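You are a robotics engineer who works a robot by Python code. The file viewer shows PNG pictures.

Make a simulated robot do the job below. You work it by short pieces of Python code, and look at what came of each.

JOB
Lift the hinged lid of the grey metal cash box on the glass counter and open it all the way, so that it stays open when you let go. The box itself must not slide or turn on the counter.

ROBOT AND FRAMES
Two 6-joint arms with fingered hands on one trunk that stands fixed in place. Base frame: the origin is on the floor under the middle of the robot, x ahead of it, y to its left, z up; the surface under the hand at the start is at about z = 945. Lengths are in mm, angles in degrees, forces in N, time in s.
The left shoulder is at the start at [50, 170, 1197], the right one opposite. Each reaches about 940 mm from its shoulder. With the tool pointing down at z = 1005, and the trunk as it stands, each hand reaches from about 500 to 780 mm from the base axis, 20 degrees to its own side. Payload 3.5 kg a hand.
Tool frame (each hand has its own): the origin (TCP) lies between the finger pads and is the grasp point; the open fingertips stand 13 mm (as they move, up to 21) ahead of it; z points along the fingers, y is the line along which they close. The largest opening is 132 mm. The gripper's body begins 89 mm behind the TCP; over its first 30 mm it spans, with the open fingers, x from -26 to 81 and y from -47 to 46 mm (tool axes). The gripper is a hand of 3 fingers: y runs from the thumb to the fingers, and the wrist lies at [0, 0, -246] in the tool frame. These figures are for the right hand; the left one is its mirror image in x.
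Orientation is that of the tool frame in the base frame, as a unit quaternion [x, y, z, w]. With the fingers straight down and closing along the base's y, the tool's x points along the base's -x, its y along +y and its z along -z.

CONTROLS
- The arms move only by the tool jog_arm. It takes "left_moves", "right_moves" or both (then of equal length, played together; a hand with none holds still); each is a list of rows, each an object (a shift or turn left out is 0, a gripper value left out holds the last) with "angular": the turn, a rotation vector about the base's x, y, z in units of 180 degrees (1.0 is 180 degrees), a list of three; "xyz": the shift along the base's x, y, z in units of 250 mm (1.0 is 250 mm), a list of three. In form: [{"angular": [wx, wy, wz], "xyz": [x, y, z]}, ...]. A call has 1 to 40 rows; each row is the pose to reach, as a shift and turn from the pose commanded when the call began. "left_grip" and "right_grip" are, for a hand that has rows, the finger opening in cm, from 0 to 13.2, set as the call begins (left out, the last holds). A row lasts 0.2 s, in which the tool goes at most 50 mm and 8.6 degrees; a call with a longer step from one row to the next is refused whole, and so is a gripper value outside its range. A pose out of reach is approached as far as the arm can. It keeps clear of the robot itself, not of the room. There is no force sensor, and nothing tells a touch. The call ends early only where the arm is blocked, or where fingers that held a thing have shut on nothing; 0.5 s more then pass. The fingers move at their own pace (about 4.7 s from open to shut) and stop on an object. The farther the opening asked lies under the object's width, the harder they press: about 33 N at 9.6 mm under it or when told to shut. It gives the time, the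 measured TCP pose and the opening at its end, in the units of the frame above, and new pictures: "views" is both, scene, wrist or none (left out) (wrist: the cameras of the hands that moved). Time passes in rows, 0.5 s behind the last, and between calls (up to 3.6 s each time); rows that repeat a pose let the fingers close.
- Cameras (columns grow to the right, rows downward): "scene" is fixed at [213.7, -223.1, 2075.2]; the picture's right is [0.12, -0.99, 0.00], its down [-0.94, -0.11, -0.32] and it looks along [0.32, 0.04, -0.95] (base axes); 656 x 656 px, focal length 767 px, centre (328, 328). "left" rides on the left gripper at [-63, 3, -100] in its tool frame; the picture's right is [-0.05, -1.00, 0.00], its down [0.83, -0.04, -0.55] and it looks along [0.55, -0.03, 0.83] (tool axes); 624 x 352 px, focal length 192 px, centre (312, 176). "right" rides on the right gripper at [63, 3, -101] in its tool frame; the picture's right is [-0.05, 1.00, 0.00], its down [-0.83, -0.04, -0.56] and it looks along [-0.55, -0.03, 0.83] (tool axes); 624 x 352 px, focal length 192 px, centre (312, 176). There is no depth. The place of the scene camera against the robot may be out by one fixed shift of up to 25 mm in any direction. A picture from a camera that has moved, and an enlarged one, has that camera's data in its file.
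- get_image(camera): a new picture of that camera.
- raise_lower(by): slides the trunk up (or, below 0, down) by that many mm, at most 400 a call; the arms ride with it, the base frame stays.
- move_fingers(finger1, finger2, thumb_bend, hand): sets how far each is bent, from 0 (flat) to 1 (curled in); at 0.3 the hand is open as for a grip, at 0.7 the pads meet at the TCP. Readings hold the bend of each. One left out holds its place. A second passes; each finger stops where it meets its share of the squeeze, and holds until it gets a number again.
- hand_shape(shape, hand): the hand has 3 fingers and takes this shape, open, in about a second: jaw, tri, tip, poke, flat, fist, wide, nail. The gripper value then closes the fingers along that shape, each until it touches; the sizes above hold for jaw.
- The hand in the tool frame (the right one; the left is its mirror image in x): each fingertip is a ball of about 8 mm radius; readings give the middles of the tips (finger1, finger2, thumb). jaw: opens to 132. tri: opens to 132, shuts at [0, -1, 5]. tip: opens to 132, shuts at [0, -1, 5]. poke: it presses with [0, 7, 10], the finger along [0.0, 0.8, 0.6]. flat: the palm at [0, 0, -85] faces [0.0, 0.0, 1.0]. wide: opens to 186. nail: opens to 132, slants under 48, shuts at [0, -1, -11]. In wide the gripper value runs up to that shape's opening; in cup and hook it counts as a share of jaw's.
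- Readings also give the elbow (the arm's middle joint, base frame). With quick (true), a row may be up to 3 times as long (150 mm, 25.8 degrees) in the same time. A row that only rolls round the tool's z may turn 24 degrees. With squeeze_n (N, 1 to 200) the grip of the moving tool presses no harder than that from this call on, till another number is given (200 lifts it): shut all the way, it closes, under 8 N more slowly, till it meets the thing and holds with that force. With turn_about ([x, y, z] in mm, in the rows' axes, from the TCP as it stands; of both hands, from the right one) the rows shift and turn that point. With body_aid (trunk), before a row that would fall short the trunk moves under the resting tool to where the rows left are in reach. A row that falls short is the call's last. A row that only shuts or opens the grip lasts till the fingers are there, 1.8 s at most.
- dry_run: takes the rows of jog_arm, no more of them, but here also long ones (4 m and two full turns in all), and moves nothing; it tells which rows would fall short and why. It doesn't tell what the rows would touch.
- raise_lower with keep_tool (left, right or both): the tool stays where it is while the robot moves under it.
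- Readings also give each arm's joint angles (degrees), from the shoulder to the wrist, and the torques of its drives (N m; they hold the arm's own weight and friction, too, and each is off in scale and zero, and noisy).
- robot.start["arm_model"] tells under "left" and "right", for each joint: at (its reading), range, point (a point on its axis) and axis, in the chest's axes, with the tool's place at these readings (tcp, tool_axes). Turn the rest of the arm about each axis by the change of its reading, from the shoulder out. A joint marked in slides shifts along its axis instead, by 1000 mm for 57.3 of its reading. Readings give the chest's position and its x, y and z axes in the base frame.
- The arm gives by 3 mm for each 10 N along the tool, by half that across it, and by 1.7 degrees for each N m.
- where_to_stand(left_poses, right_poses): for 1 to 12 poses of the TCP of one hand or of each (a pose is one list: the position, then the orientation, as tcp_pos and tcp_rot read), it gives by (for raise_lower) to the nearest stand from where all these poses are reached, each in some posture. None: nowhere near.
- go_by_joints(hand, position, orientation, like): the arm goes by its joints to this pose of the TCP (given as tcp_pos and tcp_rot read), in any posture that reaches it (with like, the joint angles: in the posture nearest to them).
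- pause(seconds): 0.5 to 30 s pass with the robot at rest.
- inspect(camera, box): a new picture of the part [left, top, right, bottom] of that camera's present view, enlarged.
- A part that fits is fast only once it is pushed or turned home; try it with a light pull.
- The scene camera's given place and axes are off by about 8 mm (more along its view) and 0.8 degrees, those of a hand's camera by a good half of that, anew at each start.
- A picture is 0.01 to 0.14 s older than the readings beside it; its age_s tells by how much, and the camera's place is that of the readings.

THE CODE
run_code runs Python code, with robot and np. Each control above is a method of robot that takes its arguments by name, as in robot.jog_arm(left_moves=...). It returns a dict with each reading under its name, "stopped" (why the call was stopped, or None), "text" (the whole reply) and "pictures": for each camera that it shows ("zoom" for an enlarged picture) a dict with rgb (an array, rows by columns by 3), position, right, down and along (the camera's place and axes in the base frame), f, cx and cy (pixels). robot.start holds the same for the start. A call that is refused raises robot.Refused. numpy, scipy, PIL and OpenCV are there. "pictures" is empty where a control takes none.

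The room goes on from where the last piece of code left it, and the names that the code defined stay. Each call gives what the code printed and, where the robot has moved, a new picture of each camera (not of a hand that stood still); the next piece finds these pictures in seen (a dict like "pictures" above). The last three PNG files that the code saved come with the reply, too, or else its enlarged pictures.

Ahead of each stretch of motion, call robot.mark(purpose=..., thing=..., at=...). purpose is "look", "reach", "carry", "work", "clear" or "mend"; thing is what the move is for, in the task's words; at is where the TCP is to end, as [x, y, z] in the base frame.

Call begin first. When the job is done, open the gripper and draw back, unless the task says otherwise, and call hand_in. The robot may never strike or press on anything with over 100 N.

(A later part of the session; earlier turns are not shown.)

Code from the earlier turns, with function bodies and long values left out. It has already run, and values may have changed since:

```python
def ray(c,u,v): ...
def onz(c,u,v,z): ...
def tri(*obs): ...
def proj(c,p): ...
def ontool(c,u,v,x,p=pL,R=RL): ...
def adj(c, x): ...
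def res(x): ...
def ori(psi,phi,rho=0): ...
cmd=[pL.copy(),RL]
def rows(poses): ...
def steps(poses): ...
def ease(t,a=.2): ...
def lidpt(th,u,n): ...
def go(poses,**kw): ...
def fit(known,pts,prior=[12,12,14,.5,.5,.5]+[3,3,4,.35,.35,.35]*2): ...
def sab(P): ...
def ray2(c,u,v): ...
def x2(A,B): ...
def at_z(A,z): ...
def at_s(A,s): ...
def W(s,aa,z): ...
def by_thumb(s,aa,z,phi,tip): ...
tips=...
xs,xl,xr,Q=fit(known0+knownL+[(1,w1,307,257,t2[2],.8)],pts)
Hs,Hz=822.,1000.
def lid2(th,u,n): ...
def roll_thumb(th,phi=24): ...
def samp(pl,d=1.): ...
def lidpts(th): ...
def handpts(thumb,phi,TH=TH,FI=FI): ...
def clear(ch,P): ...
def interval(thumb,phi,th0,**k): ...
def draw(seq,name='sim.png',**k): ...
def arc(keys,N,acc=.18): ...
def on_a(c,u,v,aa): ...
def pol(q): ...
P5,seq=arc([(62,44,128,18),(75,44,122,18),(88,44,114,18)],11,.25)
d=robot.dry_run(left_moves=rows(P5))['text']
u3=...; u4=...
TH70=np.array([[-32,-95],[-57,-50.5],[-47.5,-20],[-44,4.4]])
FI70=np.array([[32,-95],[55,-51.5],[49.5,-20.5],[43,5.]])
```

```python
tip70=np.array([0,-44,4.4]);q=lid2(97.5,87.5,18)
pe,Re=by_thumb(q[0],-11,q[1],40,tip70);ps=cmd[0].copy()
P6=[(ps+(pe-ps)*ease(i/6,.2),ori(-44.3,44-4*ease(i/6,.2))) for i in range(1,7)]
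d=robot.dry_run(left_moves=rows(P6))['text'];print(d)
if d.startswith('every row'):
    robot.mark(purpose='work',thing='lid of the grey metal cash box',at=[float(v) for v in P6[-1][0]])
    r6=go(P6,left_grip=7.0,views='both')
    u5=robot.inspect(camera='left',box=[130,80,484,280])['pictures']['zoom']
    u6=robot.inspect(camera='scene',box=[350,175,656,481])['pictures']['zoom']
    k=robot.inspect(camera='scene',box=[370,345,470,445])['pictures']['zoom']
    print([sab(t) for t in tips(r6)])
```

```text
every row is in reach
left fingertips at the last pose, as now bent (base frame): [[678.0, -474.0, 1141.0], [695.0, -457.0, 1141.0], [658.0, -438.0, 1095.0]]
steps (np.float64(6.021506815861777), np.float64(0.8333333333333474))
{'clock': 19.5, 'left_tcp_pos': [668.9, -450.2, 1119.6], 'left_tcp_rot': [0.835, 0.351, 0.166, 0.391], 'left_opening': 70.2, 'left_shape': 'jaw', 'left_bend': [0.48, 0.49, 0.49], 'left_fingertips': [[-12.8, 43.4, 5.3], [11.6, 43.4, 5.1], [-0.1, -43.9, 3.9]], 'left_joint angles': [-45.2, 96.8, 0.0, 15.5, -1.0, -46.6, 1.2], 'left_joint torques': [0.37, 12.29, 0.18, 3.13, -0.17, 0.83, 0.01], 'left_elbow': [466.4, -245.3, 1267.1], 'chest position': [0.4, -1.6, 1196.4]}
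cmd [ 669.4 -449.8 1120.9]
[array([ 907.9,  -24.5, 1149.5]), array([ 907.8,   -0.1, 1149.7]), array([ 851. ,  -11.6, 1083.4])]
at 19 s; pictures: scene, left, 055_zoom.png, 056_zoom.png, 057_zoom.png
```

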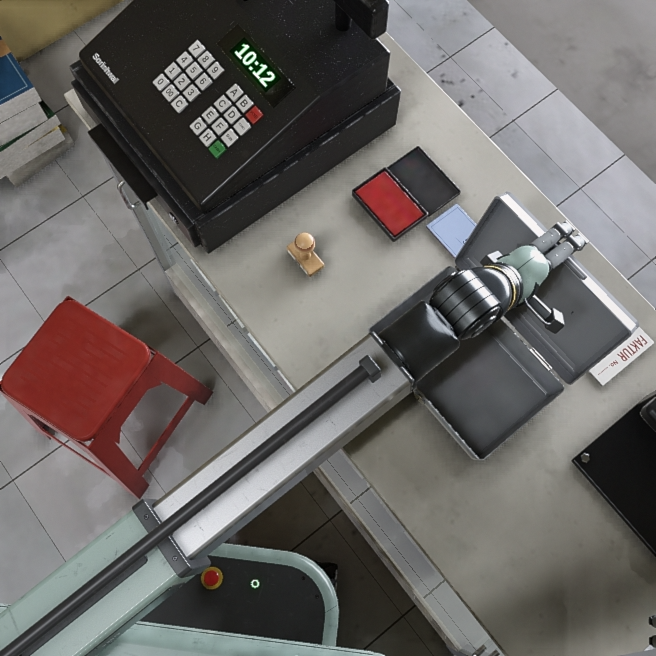

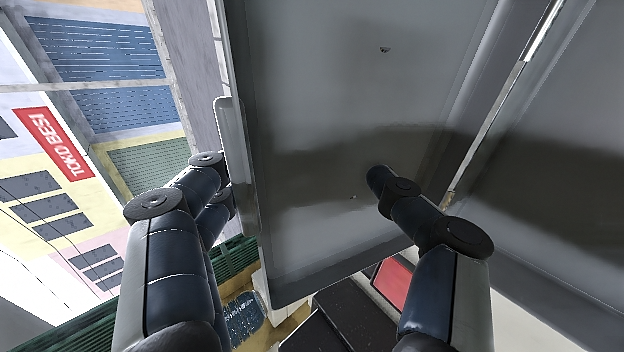

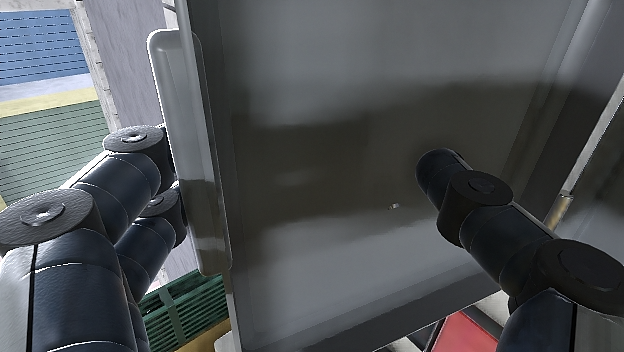

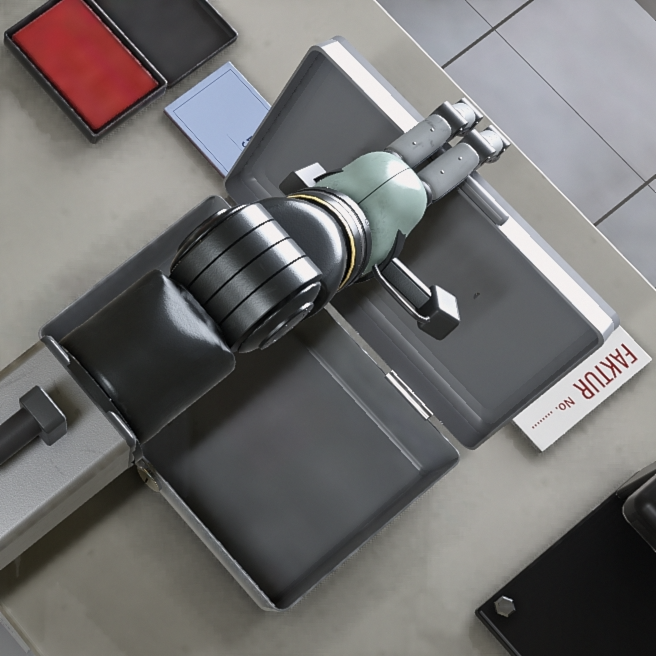

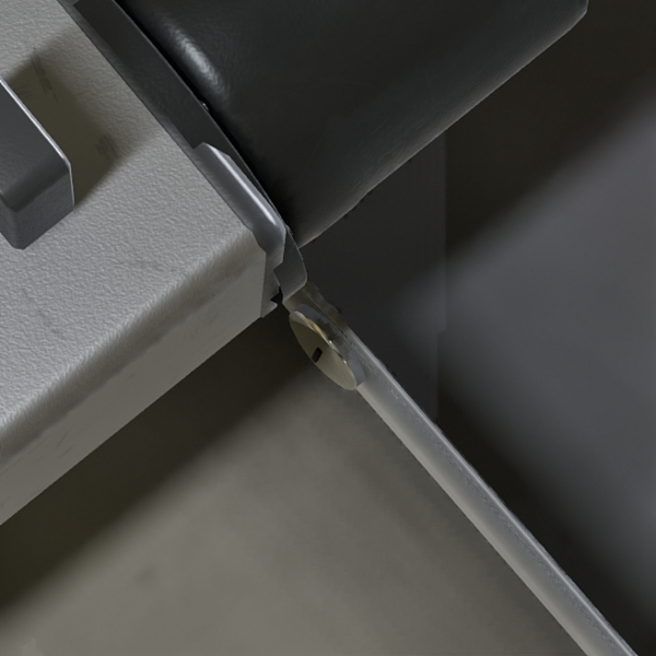

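```python
L6=seen['left']
for nm,q in [('lipR',on_a(adj(u5,xl),165,34,-63.5)),('lipL',on_a(adj(u5,xl),208,273,5)),('lip2',x2(ray2(adj(u6,xs),491,206),ray2(adj(u5,xl),183,140)))]:
    print(nm,q,pol(q))
# the same rim corner seen in the scene camera, at both stages
def ang(c,u,v,r):
    o,d=ray2(c,u,v);o=o-[Hs,Hz];t=-o@d-np.sqrt((o@d)**2-o@o+r*r);return pol(o+t*d+[Hs,Hz])
print(ang(adj(u4,xs),490,196,170.5),ang(adj(u6,xs),491,206,170.5))
for th in (104,105,106,107,108,109,110):
    T,F,w=handpts(np.array([851.3,1083.2]),40,TH=TH70,FI=FI70);print(th,round(clear(F,lidpts(th)),1),round(clear(T,lidpts(th)),1))
k3=robot.inspect(camera='scene',box=[530,200,630,300])['pictures']['zoom']
k4=robot.inspect(camera='left',box=[150,140,310,230])['pictures']['zoom']
k5=robot.inspect(camera='scene',box=[546,290,656,400])['pictures']['zoom']
```

```text
lipR [ 869.4 1165.1] (106.0, 171.8)
lipL [ 870.5 1166.1] (106.3, 173.0)
lip2 [ 875.8 1163.9] (108.2, 172.5)
(99.8, 170.5) (108.9, 170.5)
104 8.8 10.0
105 7.5 11.6
106 6.5 13.1
107 5.2 14.7
108 3.8 16.2
109 2.4 17.7
110 1.2 19.3
at 19 s; pictures: 059_zoom.png, 060_zoom.png, 061_zoom.png
```

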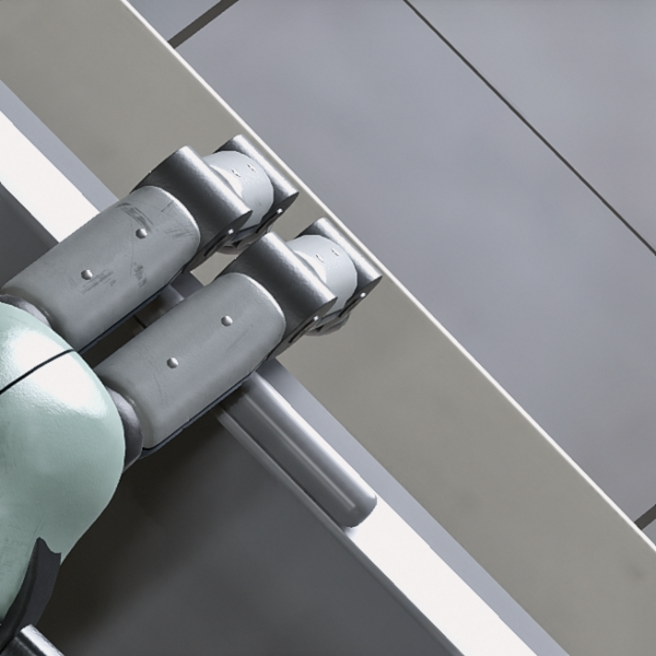

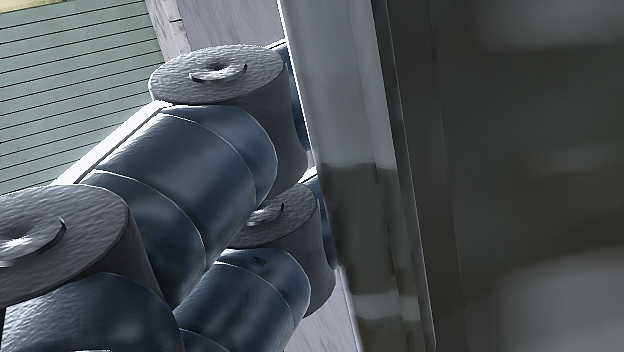

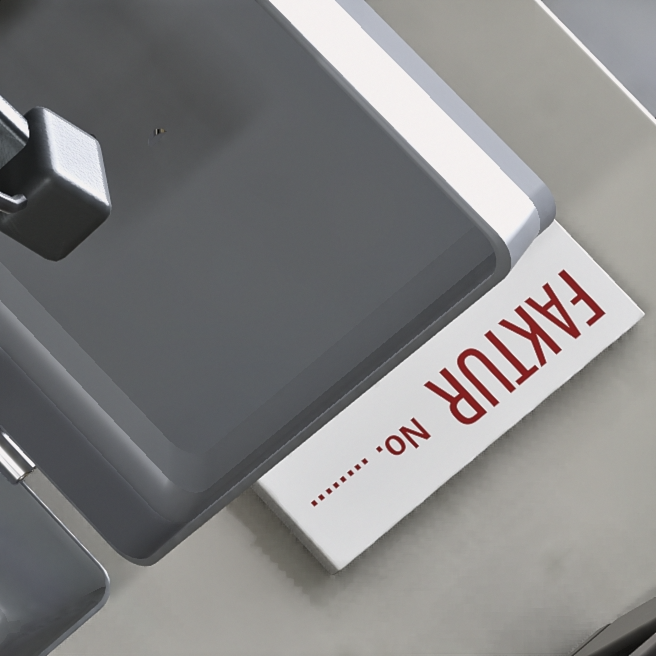

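```python
s0=sab(cmd[0]);print(s0)
prof=[(0,1.5),(0,5),(0,10),(0,15),(-.5,20),(-1.5,25),(-4,29),(-9,32),(-18,34),(-32,35),(-52,35),(-78,35),(-108,35),(-140,35),(-171,35),(-199,35),(-222,35),(-238,35),(-247,35),(-250,35)]
P7=[(W(s0[0]+ds,s0[1],s0[2]+dz),ori(-44.3,40-min(dz,20)/20*1.5)) for ds,dz in prof]
for i,(p,R) in enumerate(P7[:12]):
    y=min(74,43+14*.2*i);print(sab(p+R.apply([0,y,5])),sab(p+R.apply([0,-y-1,4.4])))
d=robot.dry_run(left_moves=rows(P7))['text'];print(d)
if d.startswith('every row'):
    robot.mark(purpose='clear',thing='lid of the grey metal cash box',at=[float(v) for v in P7[-1][0]])
    r7=go(P7,left_grip=13.2,views='both')
    e1=robot.inspect(camera='scene',box=[350,245,590,485])['pictures']['zoom']
    e2=robot.inspect(camera='scene',box=[370,345,470,445])['pictures']['zoom']
    e3=robot.inspect(camera='scene',box=[546,290,656,400])['pictures']['zoom']
```

```text
[ 876.2  -11.  1120.9]
[ 907.6  -11.  1152.2] [ 851.3  -11.  1085.9]
[ 909.2  -11.  1158. ] [ 849.7  -11.  1087.1]
[ 910.8  -11.  1165.4] [ 848.2  -11.  1089.7]
[ 912.3  -11.  1172.8] [ 846.7  -11.  1092.4]
[ 913.3  -11.  1180.2] [ 844.8  -11.  1095. ]
[ 914.1  -11.  1187.4] [ 842.   -11.  1097.8]
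[ 913.3  -11.  1193.6] [ 837.8  -11.  1099.6]
[ 910.1  -11.  1198.8] [ 831.   -11.  1100.4]
[ 902.8  -11.  1203. ] [ 820.3  -11.  1100.2]
[ 890.5  -11.  1206.2] [ 804.5  -11.  1099. ]
[ 872.3  -11.  1208.4] [ 782.8  -11.  1096.8]
[ 848.   -11.  1210.6] [ 755.1  -11.  1094.7]
every row is in reach
left fingertips at the last pose, as now bent (base frame): [[505.0, -305.0, 1188.0], [521.0, -288.0, 1187.0], [473.0, -258.0, 1119.0]]
steps (np.float64(32.00000000000005), np.float64(0.37500000000001066))
{'clock': 23.9, 'left_tcp_pos': [491.3, -273.0, 1157.9], 'left_tcp_rot': [0.83, 0.349, 0.169, 0.4], 'left_opening': 130.5, 'left_shape': 'jaw', 'left_bend': [0.3, 0.3, 0.31], 'left_fingertips': [[-12.3, 74.2, 5.6], [12.1, 74.2, 4.0], [0.5, -74.9, 4.6]], 'left_joint angles': [-45.5, 104.8, 0.0, 1.5, -1.3, -53.3, 1.5], 'left_joint torques': [0.8, 8.7, 0.12, 5.61, -0.08, 0.64, -0.07], 'left_elbow': [285.7, -68.8, 1284.0], 'chest position': [0.2, -1.3, 1196.4]}
cmd [ 490.5 -275.2 1155.9]
at 24 s; pictures: scene, left, 064_zoom.png, 065_zoom.png, 066_zoom.png
```

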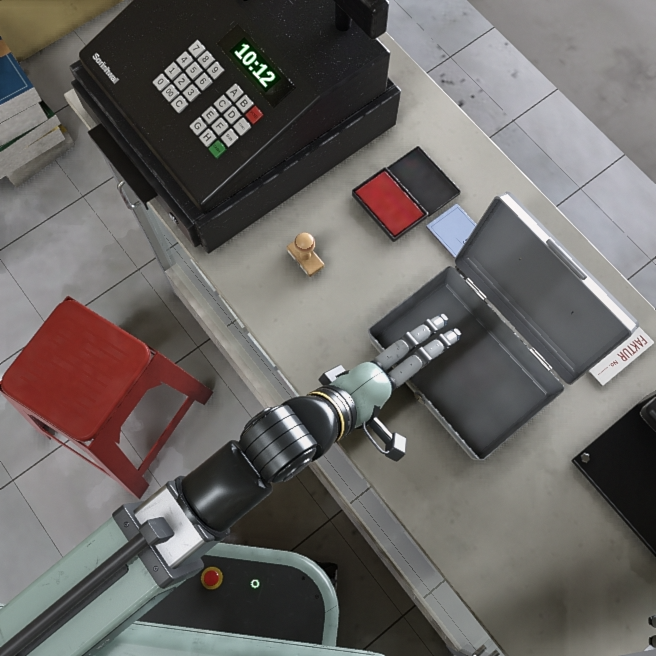

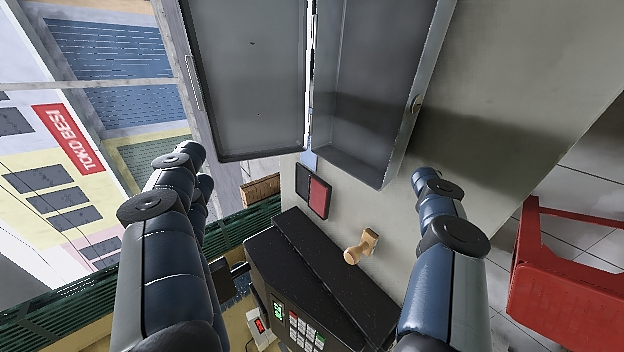

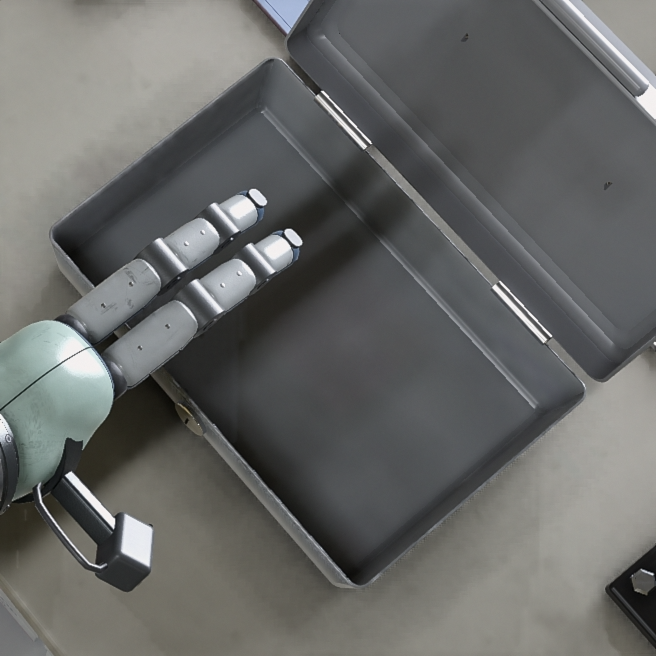

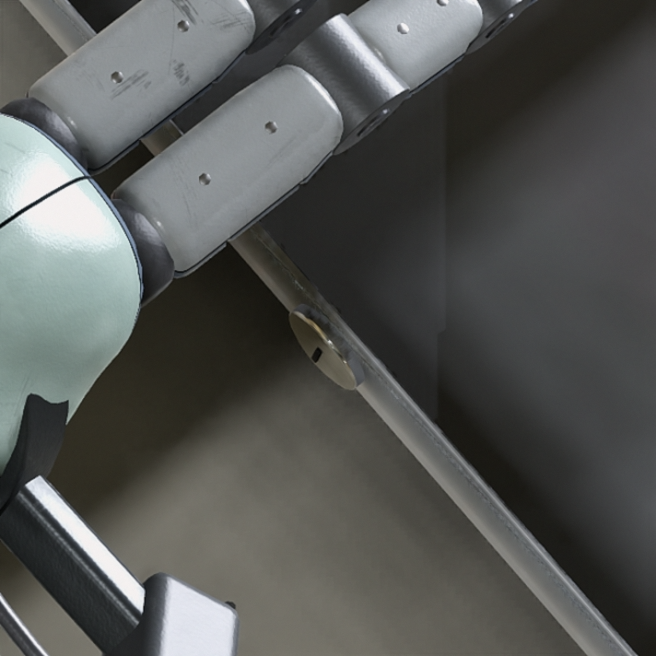

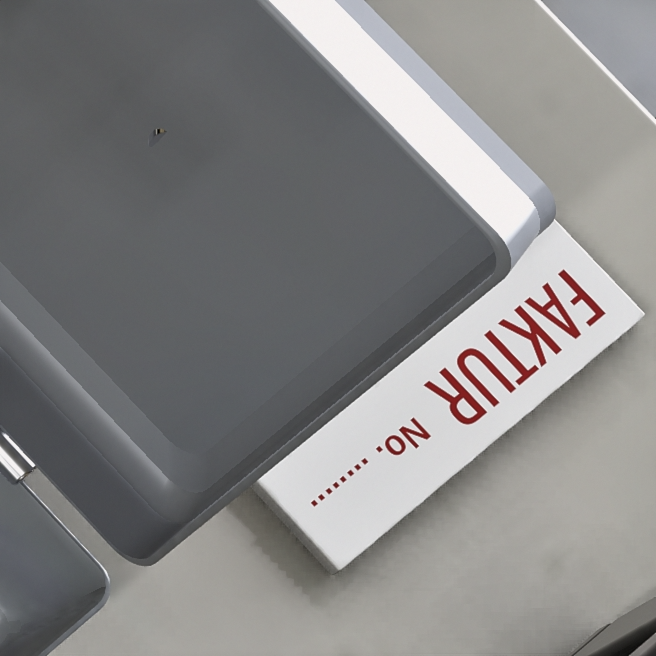

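Request:
hand_in()

```text
Handed in.
```

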